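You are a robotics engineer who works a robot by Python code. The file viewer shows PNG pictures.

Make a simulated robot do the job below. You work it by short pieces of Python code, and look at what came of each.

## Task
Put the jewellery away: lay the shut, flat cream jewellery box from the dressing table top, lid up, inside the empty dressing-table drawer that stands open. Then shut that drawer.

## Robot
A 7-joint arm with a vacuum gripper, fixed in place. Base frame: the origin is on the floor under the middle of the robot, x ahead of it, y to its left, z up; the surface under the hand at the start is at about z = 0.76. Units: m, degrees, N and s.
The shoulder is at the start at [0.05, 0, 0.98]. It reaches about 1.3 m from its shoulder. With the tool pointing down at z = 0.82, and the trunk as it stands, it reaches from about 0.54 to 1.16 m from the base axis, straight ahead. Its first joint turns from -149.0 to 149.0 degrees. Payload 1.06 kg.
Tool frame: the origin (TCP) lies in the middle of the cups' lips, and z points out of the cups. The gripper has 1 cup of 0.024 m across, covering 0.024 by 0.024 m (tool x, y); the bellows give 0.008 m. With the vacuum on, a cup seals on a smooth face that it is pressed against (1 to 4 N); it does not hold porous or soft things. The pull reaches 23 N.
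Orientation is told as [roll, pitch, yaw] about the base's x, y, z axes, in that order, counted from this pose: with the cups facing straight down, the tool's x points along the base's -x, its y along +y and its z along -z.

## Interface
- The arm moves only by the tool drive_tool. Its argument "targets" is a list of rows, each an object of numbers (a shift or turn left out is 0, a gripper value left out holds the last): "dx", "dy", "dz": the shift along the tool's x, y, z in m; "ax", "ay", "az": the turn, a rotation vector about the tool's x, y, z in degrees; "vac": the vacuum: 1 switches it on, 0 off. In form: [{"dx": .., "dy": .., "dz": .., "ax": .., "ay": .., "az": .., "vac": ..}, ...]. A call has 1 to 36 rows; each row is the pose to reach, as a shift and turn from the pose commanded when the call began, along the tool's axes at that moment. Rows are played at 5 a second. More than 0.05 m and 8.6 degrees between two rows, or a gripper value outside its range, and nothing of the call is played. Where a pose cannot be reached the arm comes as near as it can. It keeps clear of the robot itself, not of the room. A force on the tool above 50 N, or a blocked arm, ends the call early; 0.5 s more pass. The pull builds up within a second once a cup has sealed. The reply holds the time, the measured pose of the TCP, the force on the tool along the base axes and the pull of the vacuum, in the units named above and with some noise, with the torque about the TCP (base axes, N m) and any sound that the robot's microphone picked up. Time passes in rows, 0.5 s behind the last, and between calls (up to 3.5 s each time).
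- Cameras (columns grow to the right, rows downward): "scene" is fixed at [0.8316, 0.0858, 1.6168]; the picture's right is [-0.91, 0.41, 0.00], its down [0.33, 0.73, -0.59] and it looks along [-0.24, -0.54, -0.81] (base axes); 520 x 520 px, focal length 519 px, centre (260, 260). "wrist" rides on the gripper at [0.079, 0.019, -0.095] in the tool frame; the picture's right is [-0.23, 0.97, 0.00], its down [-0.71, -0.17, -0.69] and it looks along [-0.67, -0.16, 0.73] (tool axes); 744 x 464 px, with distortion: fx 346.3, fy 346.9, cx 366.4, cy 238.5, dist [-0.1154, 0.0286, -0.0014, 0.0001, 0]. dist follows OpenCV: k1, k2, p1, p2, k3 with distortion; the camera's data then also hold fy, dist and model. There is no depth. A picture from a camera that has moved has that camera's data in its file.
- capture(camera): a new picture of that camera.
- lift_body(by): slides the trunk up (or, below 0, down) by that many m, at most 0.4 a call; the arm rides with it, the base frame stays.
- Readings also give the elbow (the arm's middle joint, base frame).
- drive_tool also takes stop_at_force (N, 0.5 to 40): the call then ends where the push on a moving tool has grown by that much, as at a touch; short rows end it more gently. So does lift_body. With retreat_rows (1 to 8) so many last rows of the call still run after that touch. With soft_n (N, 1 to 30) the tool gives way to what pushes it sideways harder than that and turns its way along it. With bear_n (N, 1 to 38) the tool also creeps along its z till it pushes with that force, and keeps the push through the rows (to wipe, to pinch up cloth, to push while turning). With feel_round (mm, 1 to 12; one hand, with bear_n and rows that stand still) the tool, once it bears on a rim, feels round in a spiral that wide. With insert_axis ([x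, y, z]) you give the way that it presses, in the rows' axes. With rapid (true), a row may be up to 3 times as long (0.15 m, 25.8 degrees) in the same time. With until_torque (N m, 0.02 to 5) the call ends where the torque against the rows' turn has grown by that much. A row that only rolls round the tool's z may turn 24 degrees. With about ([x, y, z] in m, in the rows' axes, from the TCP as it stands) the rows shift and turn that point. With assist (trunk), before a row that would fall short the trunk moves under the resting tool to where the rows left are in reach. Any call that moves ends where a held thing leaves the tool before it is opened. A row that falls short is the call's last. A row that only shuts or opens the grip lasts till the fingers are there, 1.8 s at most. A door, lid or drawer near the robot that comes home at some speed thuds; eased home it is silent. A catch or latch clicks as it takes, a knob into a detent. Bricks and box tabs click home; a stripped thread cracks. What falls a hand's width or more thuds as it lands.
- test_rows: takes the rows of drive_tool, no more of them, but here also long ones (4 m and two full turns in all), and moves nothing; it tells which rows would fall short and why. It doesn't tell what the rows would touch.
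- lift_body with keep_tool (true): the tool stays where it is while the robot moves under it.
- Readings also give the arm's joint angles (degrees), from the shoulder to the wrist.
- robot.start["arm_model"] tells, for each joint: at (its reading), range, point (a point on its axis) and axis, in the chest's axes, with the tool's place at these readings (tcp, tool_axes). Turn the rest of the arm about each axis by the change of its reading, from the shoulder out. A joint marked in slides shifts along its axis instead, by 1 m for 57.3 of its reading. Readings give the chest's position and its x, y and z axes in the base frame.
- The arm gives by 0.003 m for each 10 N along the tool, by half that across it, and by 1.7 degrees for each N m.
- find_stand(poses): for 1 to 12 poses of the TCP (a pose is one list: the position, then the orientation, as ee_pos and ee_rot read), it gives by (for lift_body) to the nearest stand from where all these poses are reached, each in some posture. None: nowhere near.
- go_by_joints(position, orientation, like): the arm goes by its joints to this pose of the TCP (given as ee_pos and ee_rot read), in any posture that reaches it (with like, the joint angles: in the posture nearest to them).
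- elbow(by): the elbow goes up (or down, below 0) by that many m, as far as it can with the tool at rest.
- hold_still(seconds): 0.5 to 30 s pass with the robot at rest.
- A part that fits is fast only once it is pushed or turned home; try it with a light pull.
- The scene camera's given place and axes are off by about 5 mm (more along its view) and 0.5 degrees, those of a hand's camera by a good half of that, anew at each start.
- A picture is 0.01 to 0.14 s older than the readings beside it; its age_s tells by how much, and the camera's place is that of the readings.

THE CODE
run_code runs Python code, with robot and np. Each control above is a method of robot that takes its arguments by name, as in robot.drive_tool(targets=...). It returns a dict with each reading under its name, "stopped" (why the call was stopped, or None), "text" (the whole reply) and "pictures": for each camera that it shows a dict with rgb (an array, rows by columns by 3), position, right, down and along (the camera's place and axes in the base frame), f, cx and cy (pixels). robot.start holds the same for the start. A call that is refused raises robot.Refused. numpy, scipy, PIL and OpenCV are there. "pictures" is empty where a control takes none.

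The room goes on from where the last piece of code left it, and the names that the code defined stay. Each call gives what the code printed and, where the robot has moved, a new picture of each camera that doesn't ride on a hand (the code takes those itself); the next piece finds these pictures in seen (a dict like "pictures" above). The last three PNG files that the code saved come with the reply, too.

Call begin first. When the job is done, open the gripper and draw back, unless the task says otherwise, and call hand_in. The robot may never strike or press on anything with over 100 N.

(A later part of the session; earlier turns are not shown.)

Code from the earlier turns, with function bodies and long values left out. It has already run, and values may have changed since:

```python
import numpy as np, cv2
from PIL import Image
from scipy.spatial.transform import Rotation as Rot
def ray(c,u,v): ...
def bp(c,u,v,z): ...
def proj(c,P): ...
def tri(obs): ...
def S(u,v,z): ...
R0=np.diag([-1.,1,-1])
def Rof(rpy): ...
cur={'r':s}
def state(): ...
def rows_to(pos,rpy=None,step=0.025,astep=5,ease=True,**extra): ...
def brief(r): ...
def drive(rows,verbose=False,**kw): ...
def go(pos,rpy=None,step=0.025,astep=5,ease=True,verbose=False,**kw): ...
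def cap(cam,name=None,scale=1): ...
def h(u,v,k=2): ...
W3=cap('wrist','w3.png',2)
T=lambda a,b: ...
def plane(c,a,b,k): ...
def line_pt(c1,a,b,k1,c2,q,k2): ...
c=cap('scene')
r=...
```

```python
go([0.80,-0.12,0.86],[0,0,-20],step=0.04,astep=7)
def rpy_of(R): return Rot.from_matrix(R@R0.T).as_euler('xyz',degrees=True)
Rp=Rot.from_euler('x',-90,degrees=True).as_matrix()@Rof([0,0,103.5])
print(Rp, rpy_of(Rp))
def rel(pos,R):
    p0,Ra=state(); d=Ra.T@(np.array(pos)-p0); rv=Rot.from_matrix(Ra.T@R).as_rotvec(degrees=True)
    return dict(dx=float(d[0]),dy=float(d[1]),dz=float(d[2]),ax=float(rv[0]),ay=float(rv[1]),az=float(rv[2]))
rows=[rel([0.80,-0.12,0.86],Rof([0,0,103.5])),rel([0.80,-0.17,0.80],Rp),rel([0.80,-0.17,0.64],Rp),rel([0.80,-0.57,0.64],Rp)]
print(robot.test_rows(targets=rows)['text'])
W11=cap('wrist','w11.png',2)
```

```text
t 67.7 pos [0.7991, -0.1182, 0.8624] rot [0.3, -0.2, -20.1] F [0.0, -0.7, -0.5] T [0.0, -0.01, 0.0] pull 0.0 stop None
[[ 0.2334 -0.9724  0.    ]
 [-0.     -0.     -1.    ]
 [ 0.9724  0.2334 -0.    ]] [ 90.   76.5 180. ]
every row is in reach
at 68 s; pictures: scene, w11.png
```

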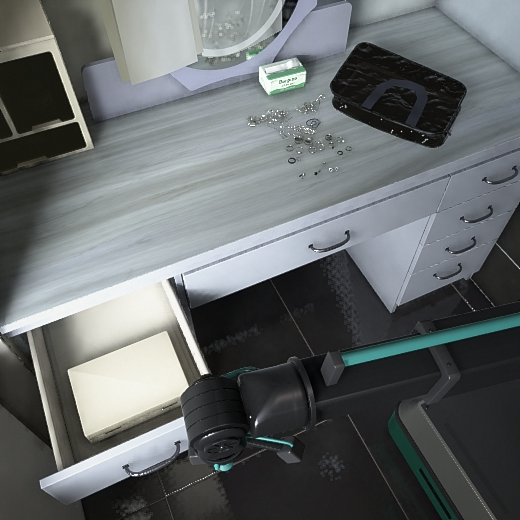

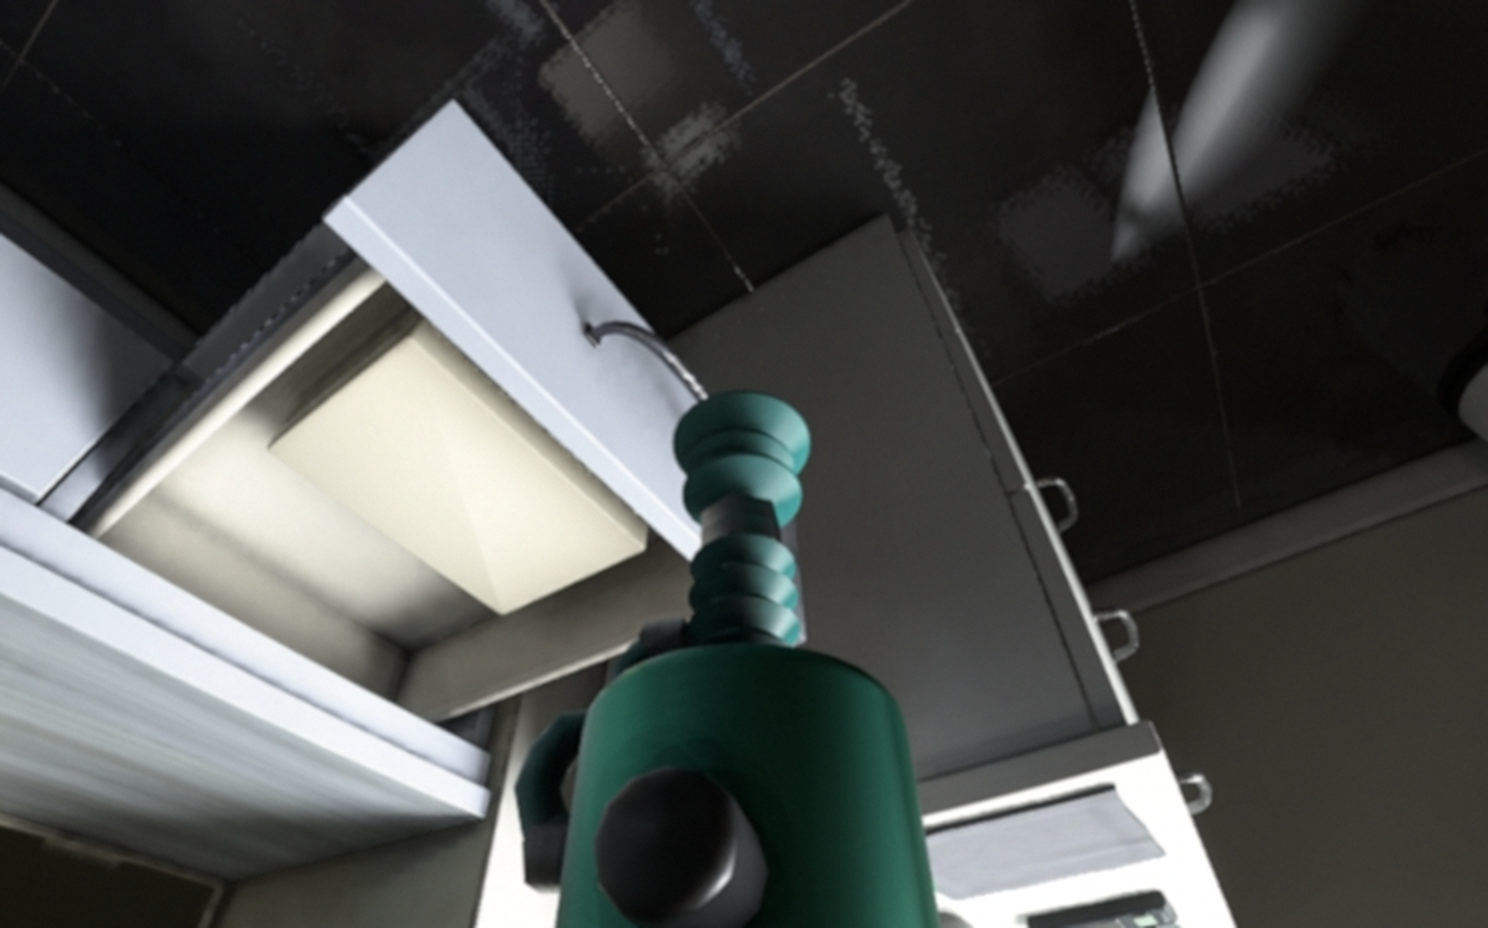

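```python
print('handle L',tri([(W11,*h(592,335)),(W3,*h(723,202))]))
print('front top L',tri([(W11,*h(347,197)),(W3,*h(483,255))]),'bot',tri([(W11,*h(455,100)),(W3,*h(538,165))]))
go([0.80,-0.12,0.86],[0,0,103.5],step=0.04,astep=7)
go([0.80,-0.17,0.80],rpy_of(Rp),step=0.04,astep=6)
r=go([0.80,-0.18,0.64],rpy_of(Rp),step=0.025,verbose=True)
W12=cap('wrist','w12.png',2)
```

```text
handle L (array([ 0.855 , -0.2486,  0.6295]), [array([ 0.1766, -0.0798]), array([-0.0608,  0.1577])])
front top L (array([ 0.7267, -0.2509,  0.6967]), [array([ 0.0331, -0.0158]), array([-0.015 ,  0.0012])]) bot (array([ 0.727 , -0.2498,  0.5592]), [array([ 0.297 , -0.1068]), array([-0.0751,  0.2343])])
t 73.2 pos [0.7999, -0.1215, 0.8581] rot [0.1, -0.1, 103.2] F [-0.5, 0.2, 0.3] T [0.02, 0.02, 0.01] pull 0.0 stop None
t 78.2 pos [0.8001, -0.17, 0.8012] rot [91.5, 76.2, -178.3] F [0.4, 0.0, 0.1] T [0.01, 0.02, 0.03] pull 0.0 stop None
time: 80.7
ee_pos: [0.8006, -0.1803, 0.6394]
ee_rot: [89.8, 76.4, -179.9]
wrist_force: [-0.2, 0.0, -0.4]
torque: [0.01, 0.0, 0.0]
pull: 0.1
joint angles: [-1.0, 65.6, 9.8, 9.8, -89.7, -90.6, -79.2]
elbow: [0.7074, 0.0112, 0.6809]
joints allow a turn about the tool's z of: [250.0, -90.0]
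trunk travel left (down, up): [-0.475, 0.235]
chest position: [0.0002, -0.0008, 0.9798]
chest axes: [[1.0, 0.0, 0.0], [0.0, 1.0, 0.0], [0.0, 0.0, 1.0]]
at 81 s; pictures: scene, w12.png
```

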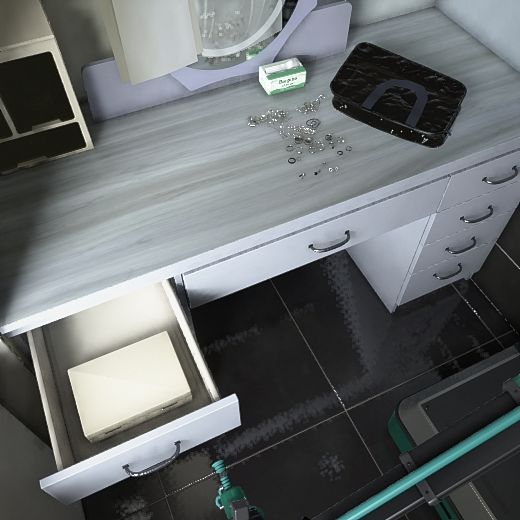

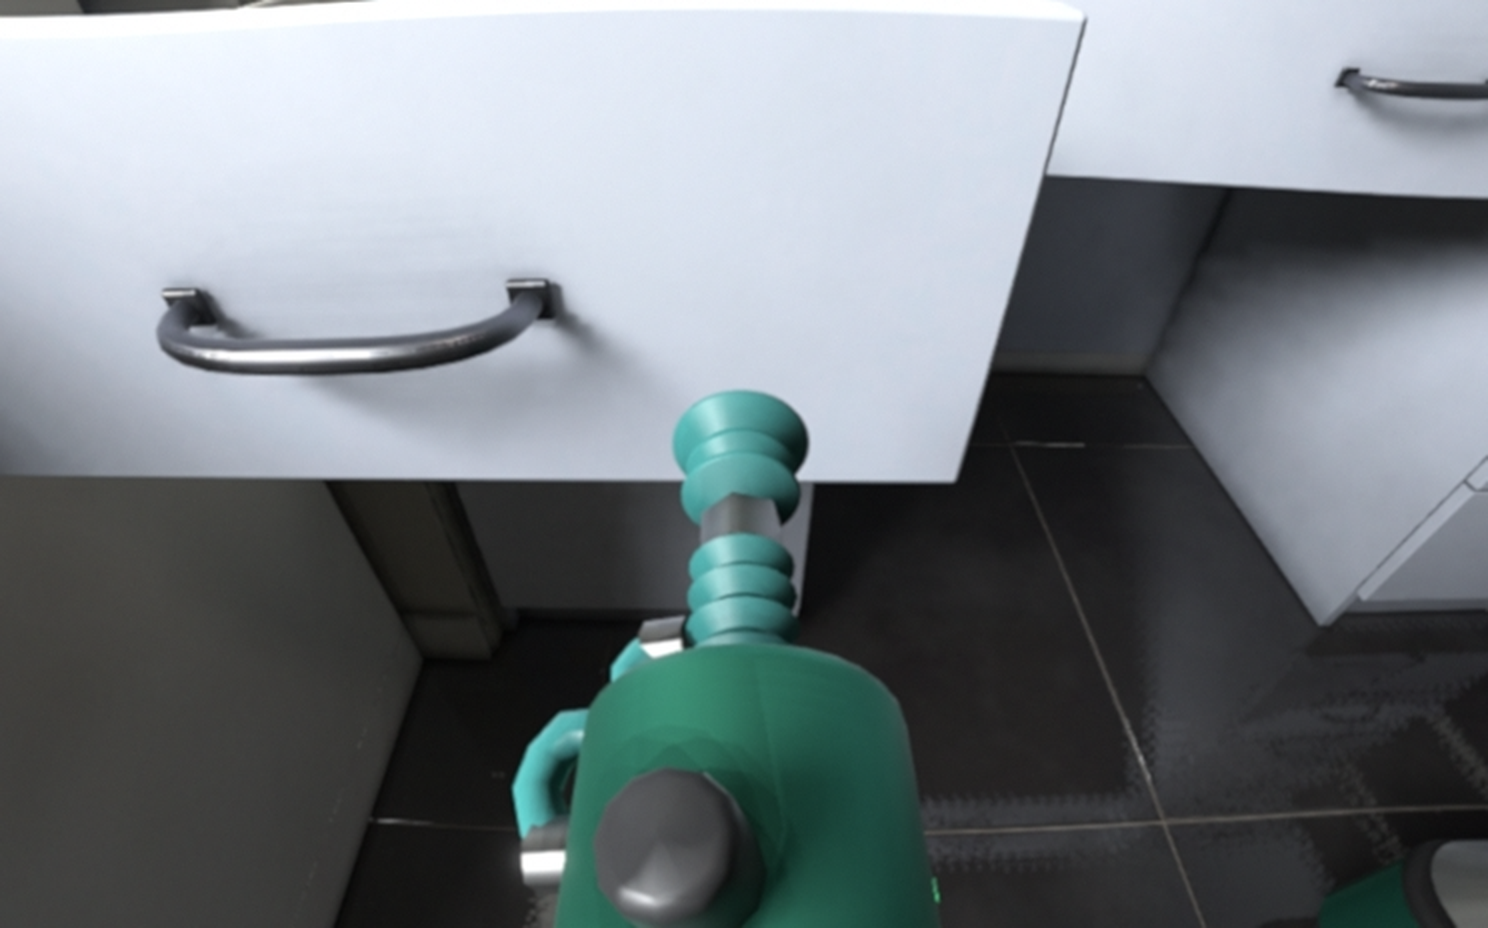

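```python
rp=rpy_of(Rp)
go([0.808,-0.235,0.635],rp,step=0.015)
r=go([0.808,-0.30,0.635],rp,step=0.003,ease=False,stop_at_force=20,verbose=True)
if not r['stopped']:
    r=go([0.808,-0.42,0.635],rp,step=0.005,ease=False,stop_at_force=20,verbose=True)
W13=cap('wrist','w13.png',1)
```

```text
t 82.2 pos [0.8084, -0.234, 0.6352] rot [90.6, 77.0, -179.7] F [0.3, -0.8, -0.2] T [-0.02, -0.03, -0.02] pull 0.0 stop None
time: 87.2
ee_pos: [0.8079, -0.3009, 0.6362]
ee_rot: [89.4, 76.4, 179.8]
wrist_force: [-1.5, 3.9, 0.2]
torque: [0.06, 0.02, 0.0]
pull: 0.0
joint angles: [8.0, 65.8, 10.3, 10.3, -93.3, -82.4, -79.1]
elbow: [0.7154, -0.0952, 0.6773]
joints allow a turn about the tool's z of: [250.0, -90.0]
trunk travel left (down, up): [-0.475, 0.235]
chest position: [0.0001, -0.0006, 0.9798]
chest axes: [[1.0, 0.0, 0.0001], [0.0, 1.0, -0.0002], [-0.0001, 0.0002, 1.0]]
time: 92.4
ee_pos: [0.8079, -0.4193, 0.6339]
ee_rot: [89.1, 76.5, 178.9]
wrist_force: [1.3, 3.1, 1.5]
torque: [-0.02, -0.02, 0.0]
pull: 0.0
joint angles: [16.6, 66.4, 11.0, 11.0, -96.5, -74.9, -79.1]
elbow: [0.7179, -0.1989, 0.6725]
joints allow a turn about the tool's z of: [250.0, -90.0]
trunk travel left (down, up): [-0.475, 0.235]
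chest position: [0.0002, -0.0006, 0.9798]
chest axes: [[1.0, 0.0, 0.0], [0.0, 1.0, -0.0002], [0.0, 0.0002, 1.0]]
at 92 s; pictures: scene, w13.png
```

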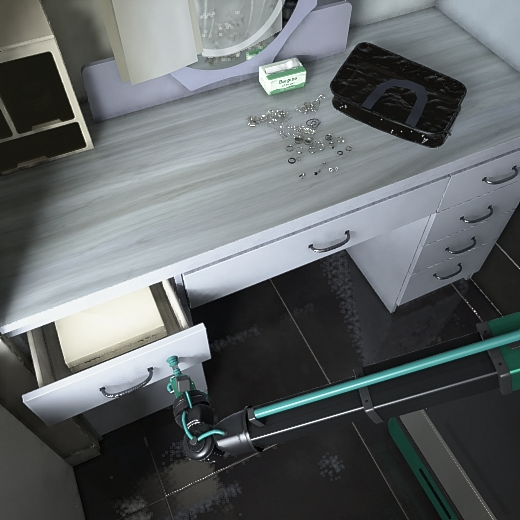

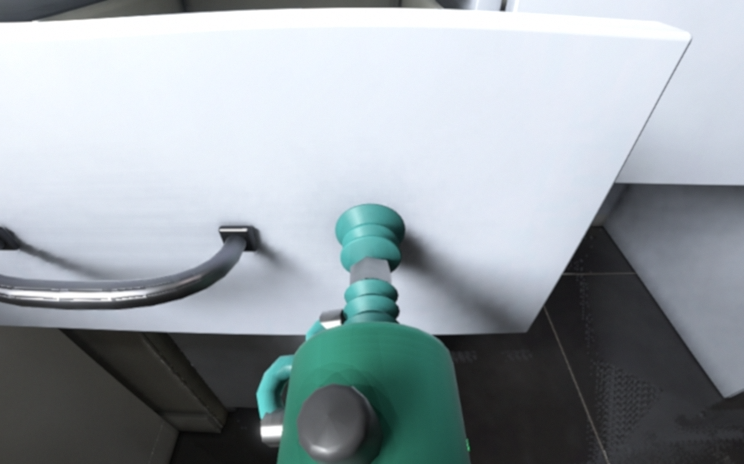

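```python
r=go([0.808,-0.525,0.635],rp,step=0.005,ease=False,stop_at_force=12)
if not r['stopped']:
    r=drive([dict(dz=0.0015*i) for i in range(1,33)],stop_at_force=10,verbose=True)
r=robot.hold_still(seconds=1.0); cur['r']=r; print(r['text'])
W14=cap('wrist','w14.png',2)
c=cap('scene'); Image.fromarray(c['rgb'][220:490,0:270]).resize((1080,1080),Image.LANCZOS).save('c.png')
```

```text
t 97.3 pos [0.8081, -0.5245, 0.635] rot [89.5, 76.4, 179.3] F [0.0, 3.2, 0.0] T [0.02, 0.0, -0.03] pull 0.0 stop None
time: 103.5
ee_pos: [0.8082, -0.5584, 0.6343]
ee_rot: [89.7, 76.4, 179.7]
wrist_force: [2.6, 5.9, -0.1]
torque: [0.01, -0.03, -0.07]
pull: 0.0
joint angles: [25.7, 67.7, 12.3, 12.3, -100.2, -66.4, -79.2]
elbow: [0.7242, -0.3241, 0.6722]
joints allow a turn about the tool's z of: [250.0, -90.0]
trunk travel left (down, up): [-0.475, 0.235]
chest position: [0.0003, -0.0006, 0.9799]
chest axes: [[1.0, -0.0005, -0.0001], [0.0005, 1.0, -0.0002], [0.0001, 0.0002, 1.0]]
stopped in row 28: the force on the tool changed by as much as was asked; the commanded pose now lies on the row's line, as far along as the tool got
time: 104.5
ee_pos: [0.8084, -0.5581, 0.6344]
ee_rot: [89.9, 76.4, 179.8]
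wrist_force: [-0.1, 5.4, -1.9]
mean force: [-0.21, 5.64, -1.8]
torque: [-0.07, -0.01, 0.04]
pull: 0.1
joint angles: [25.7, 67.7, 12.3, 12.3, -100.3, -66.3, -79.1]
elbow: [0.7216, -0.3217, 0.6736]
trunk travel left (down, up): [-0.475, 0.235]
chest position: [0.0003, -0.0007, 0.9798]
chest axes: [[1.0, 0.0, -0.0001], [0.0, 1.0, -0.0001], [0.0001, 0.0001, 1.0]]
at 104 s; pictures: scene, w14.png, c.png
```

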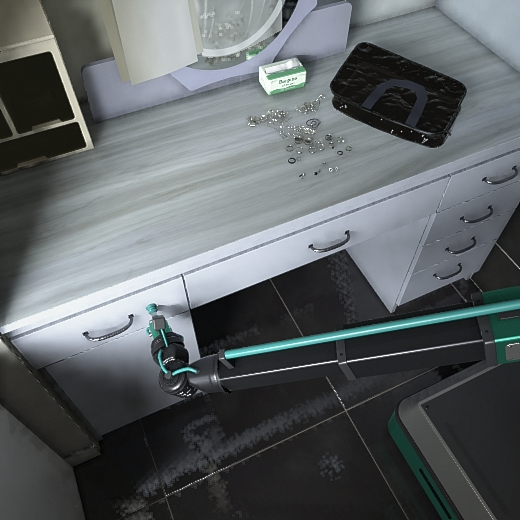

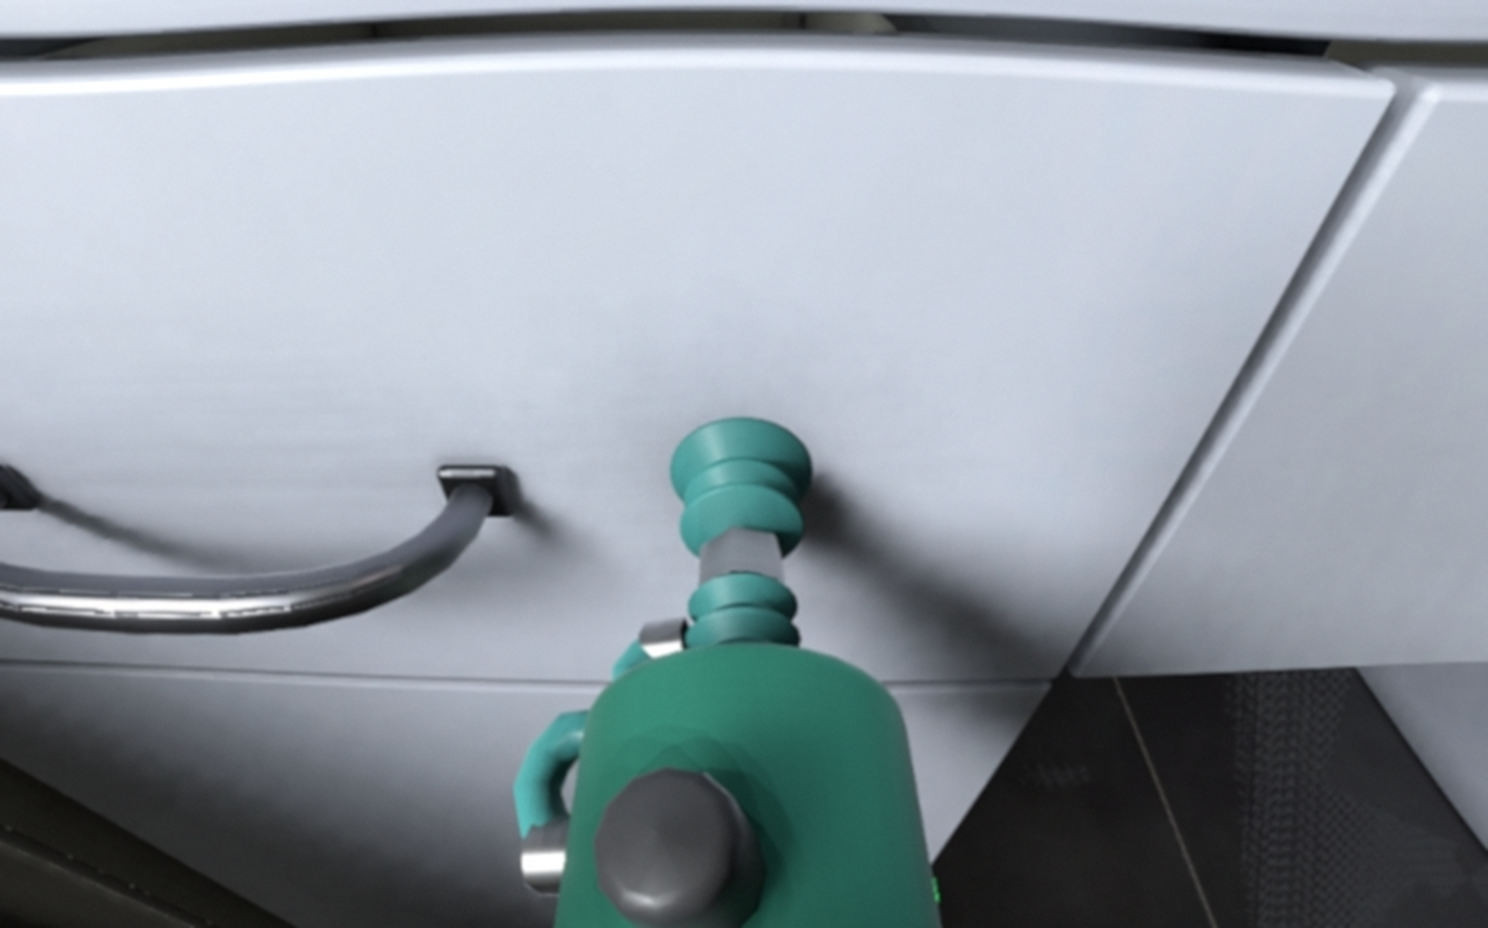

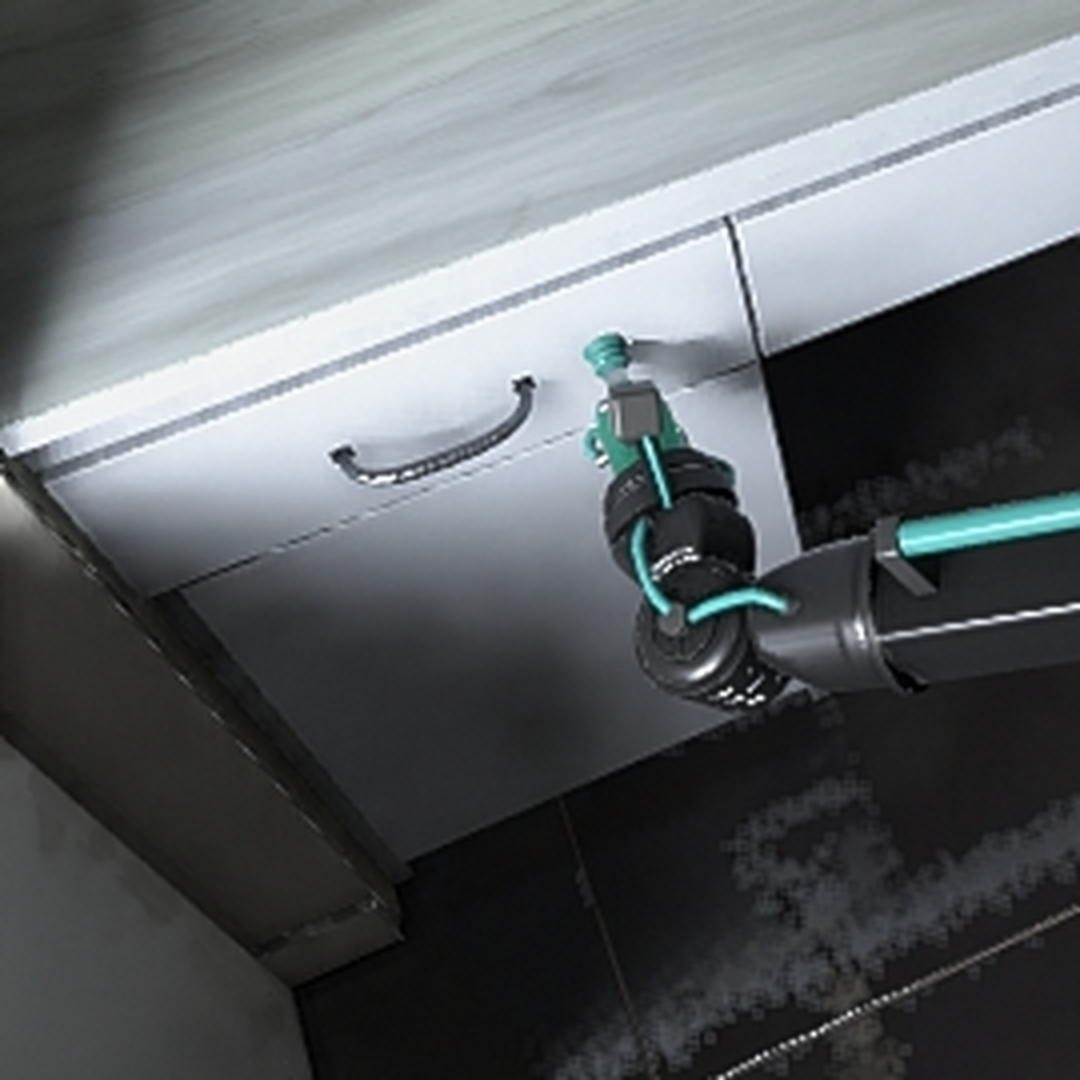

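```python
drive([dict(dz=-0.003*i,vac=0) for i in range(1,11)])
go([0.78,-0.40,0.66],rp,step=0.025)
W15=cap('wrist','w15.png',2)
go([0.70,-0.25,0.85],rp,step=0.03)
r=robot.hold_still(seconds=3.0); cur['r']=r; print(r['text'])
c=cap('scene','s.png',3)
```

```text
t 106.9 pos [0.8079, -0.5303, 0.6351] rot [89.6, 76.3, 179.6] F [0.0, -0.5, 0.5] T [-0.01, -0.04, 0.02] pull 0.0 stop None
t 109.1 pos [0.7796, -0.3984, 0.6592] rot [89.6, 76.3, 179.6] F [-0.5, -0.4, 0.7] T [-0.03, -0.02, -0.05] pull 0.0 stop None
t 112.1 pos [0.7004, -0.249, 0.8489] rot [90.4, 76.9, -179.7] F [0.3, 0.3, 0.2] T [0.02, 0.02, 0.02] pull 0.0 stop None
time: 115.1
ee_pos: [0.7004, -0.2493, 0.8487]
ee_rot: [90.4, 76.9, -179.5]
wrist_force: [0.5, -0.2, 0.5]
mean force: [-0.03, 0.02, 0.02]
torque: [0.0, 0.0, 0.02]
pull: 0.1
joint angles: [5.0, 78.6, 5.3, 5.3, -91.1, -85.1, -91.6]
elbow: [0.6014, -0.0488, 0.8671]
trunk travel left (down, up): [-0.475, 0.235]
chest position: [0.0002, -0.0008, 0.9798]
chest axes: [[1.0, 0.0, 0.0], [0.0, 1.0, 0.0], [0.0, 0.0, 1.0]]
at 115 s; pictures: scene, w15.png, s.png
```

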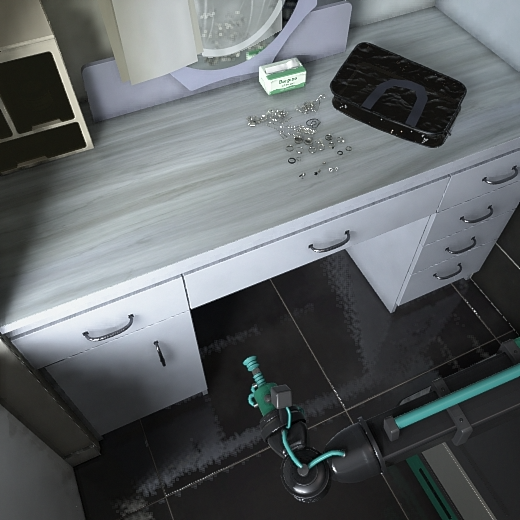

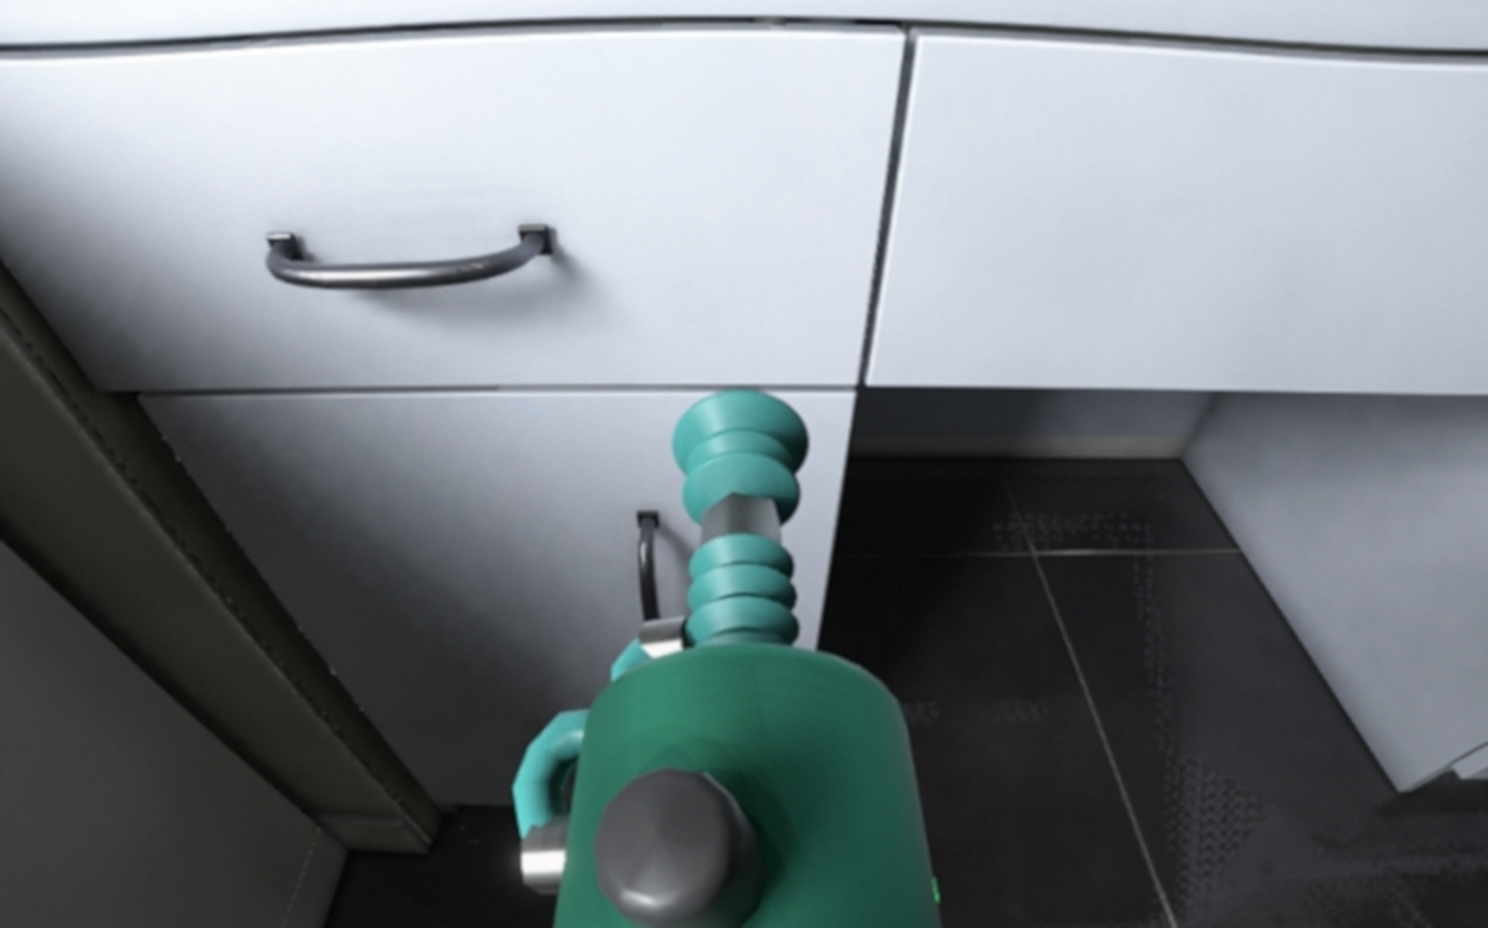

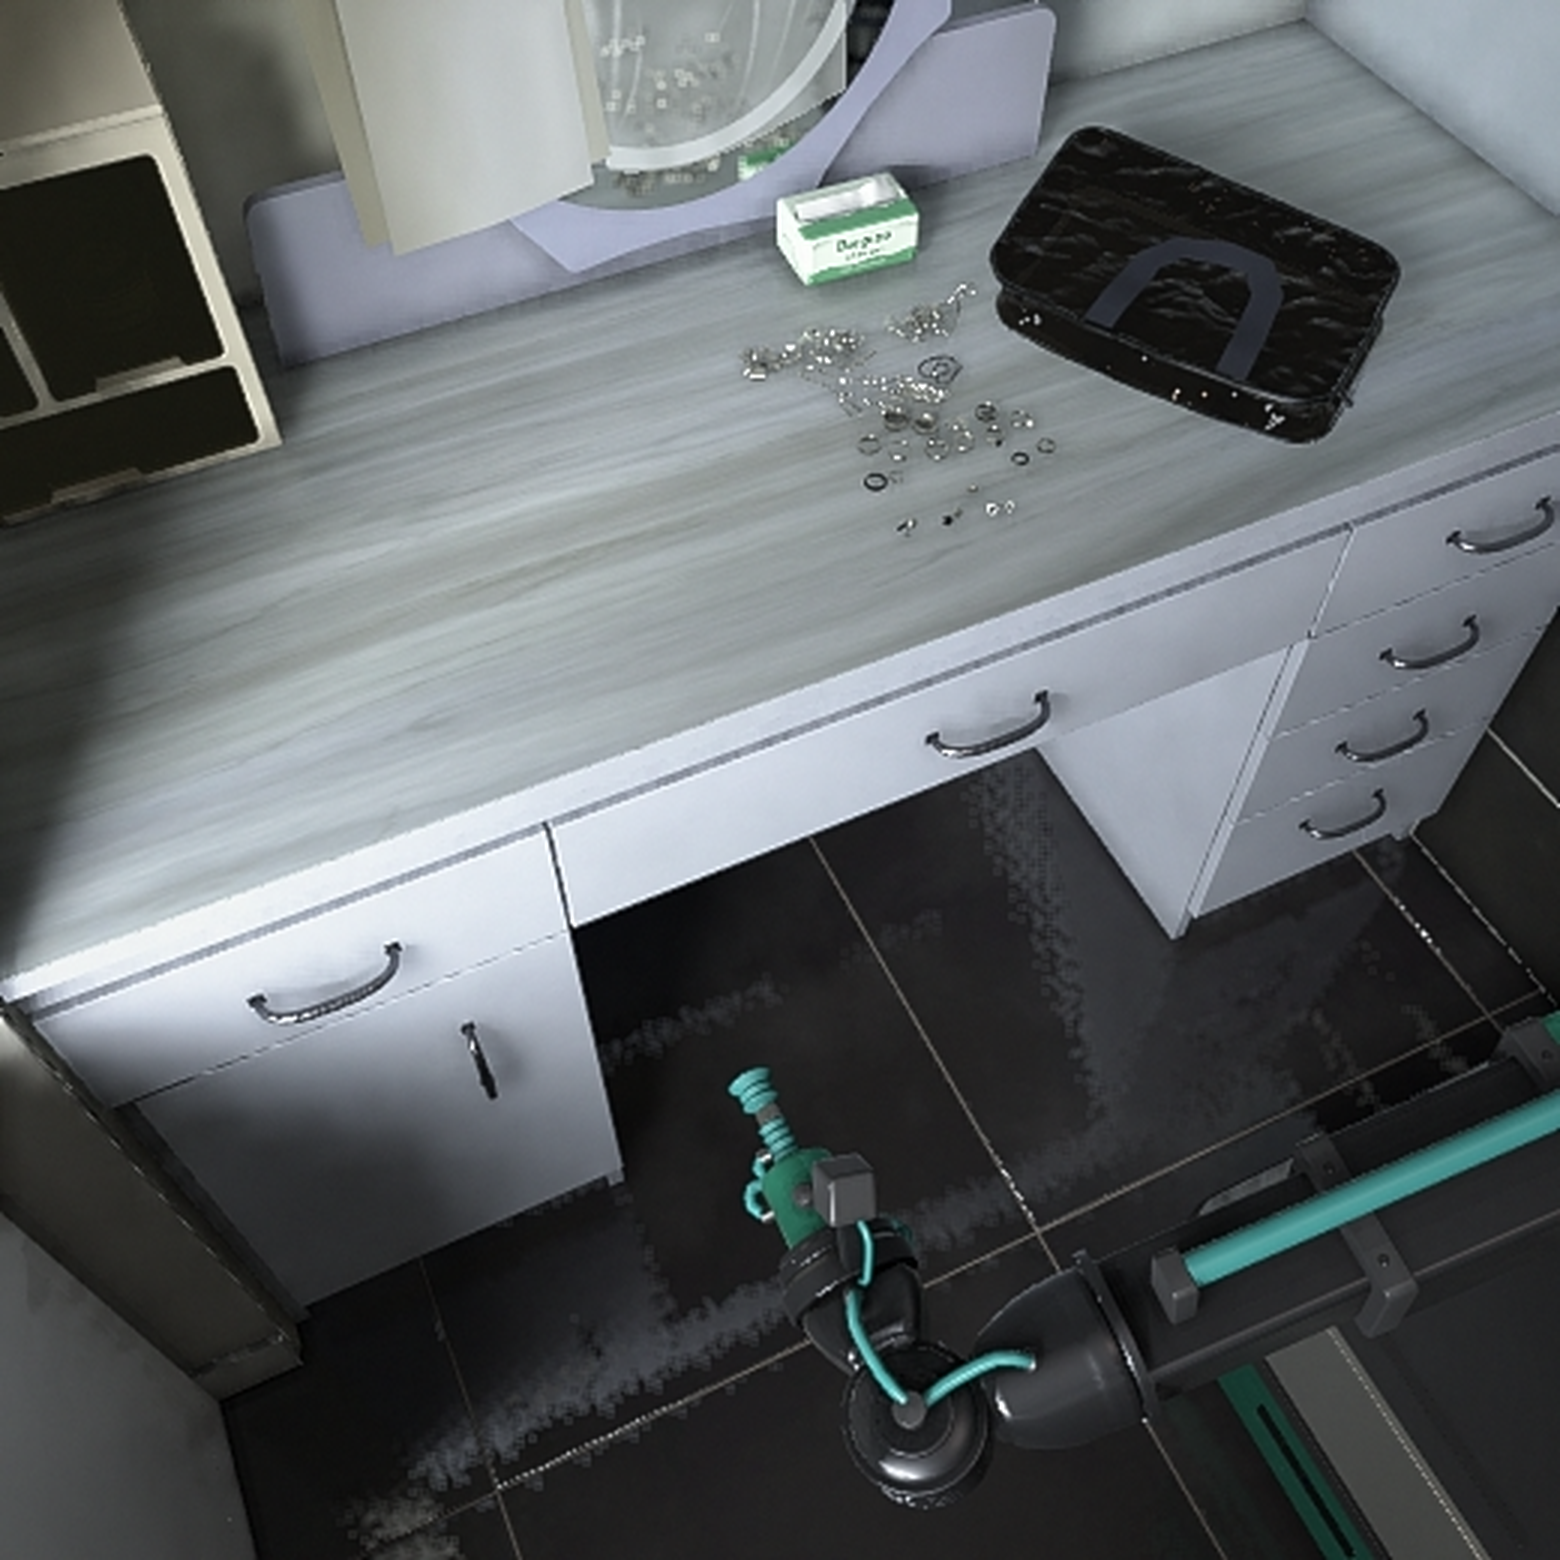

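Request:
hand_in()

```text
Handed in.
```

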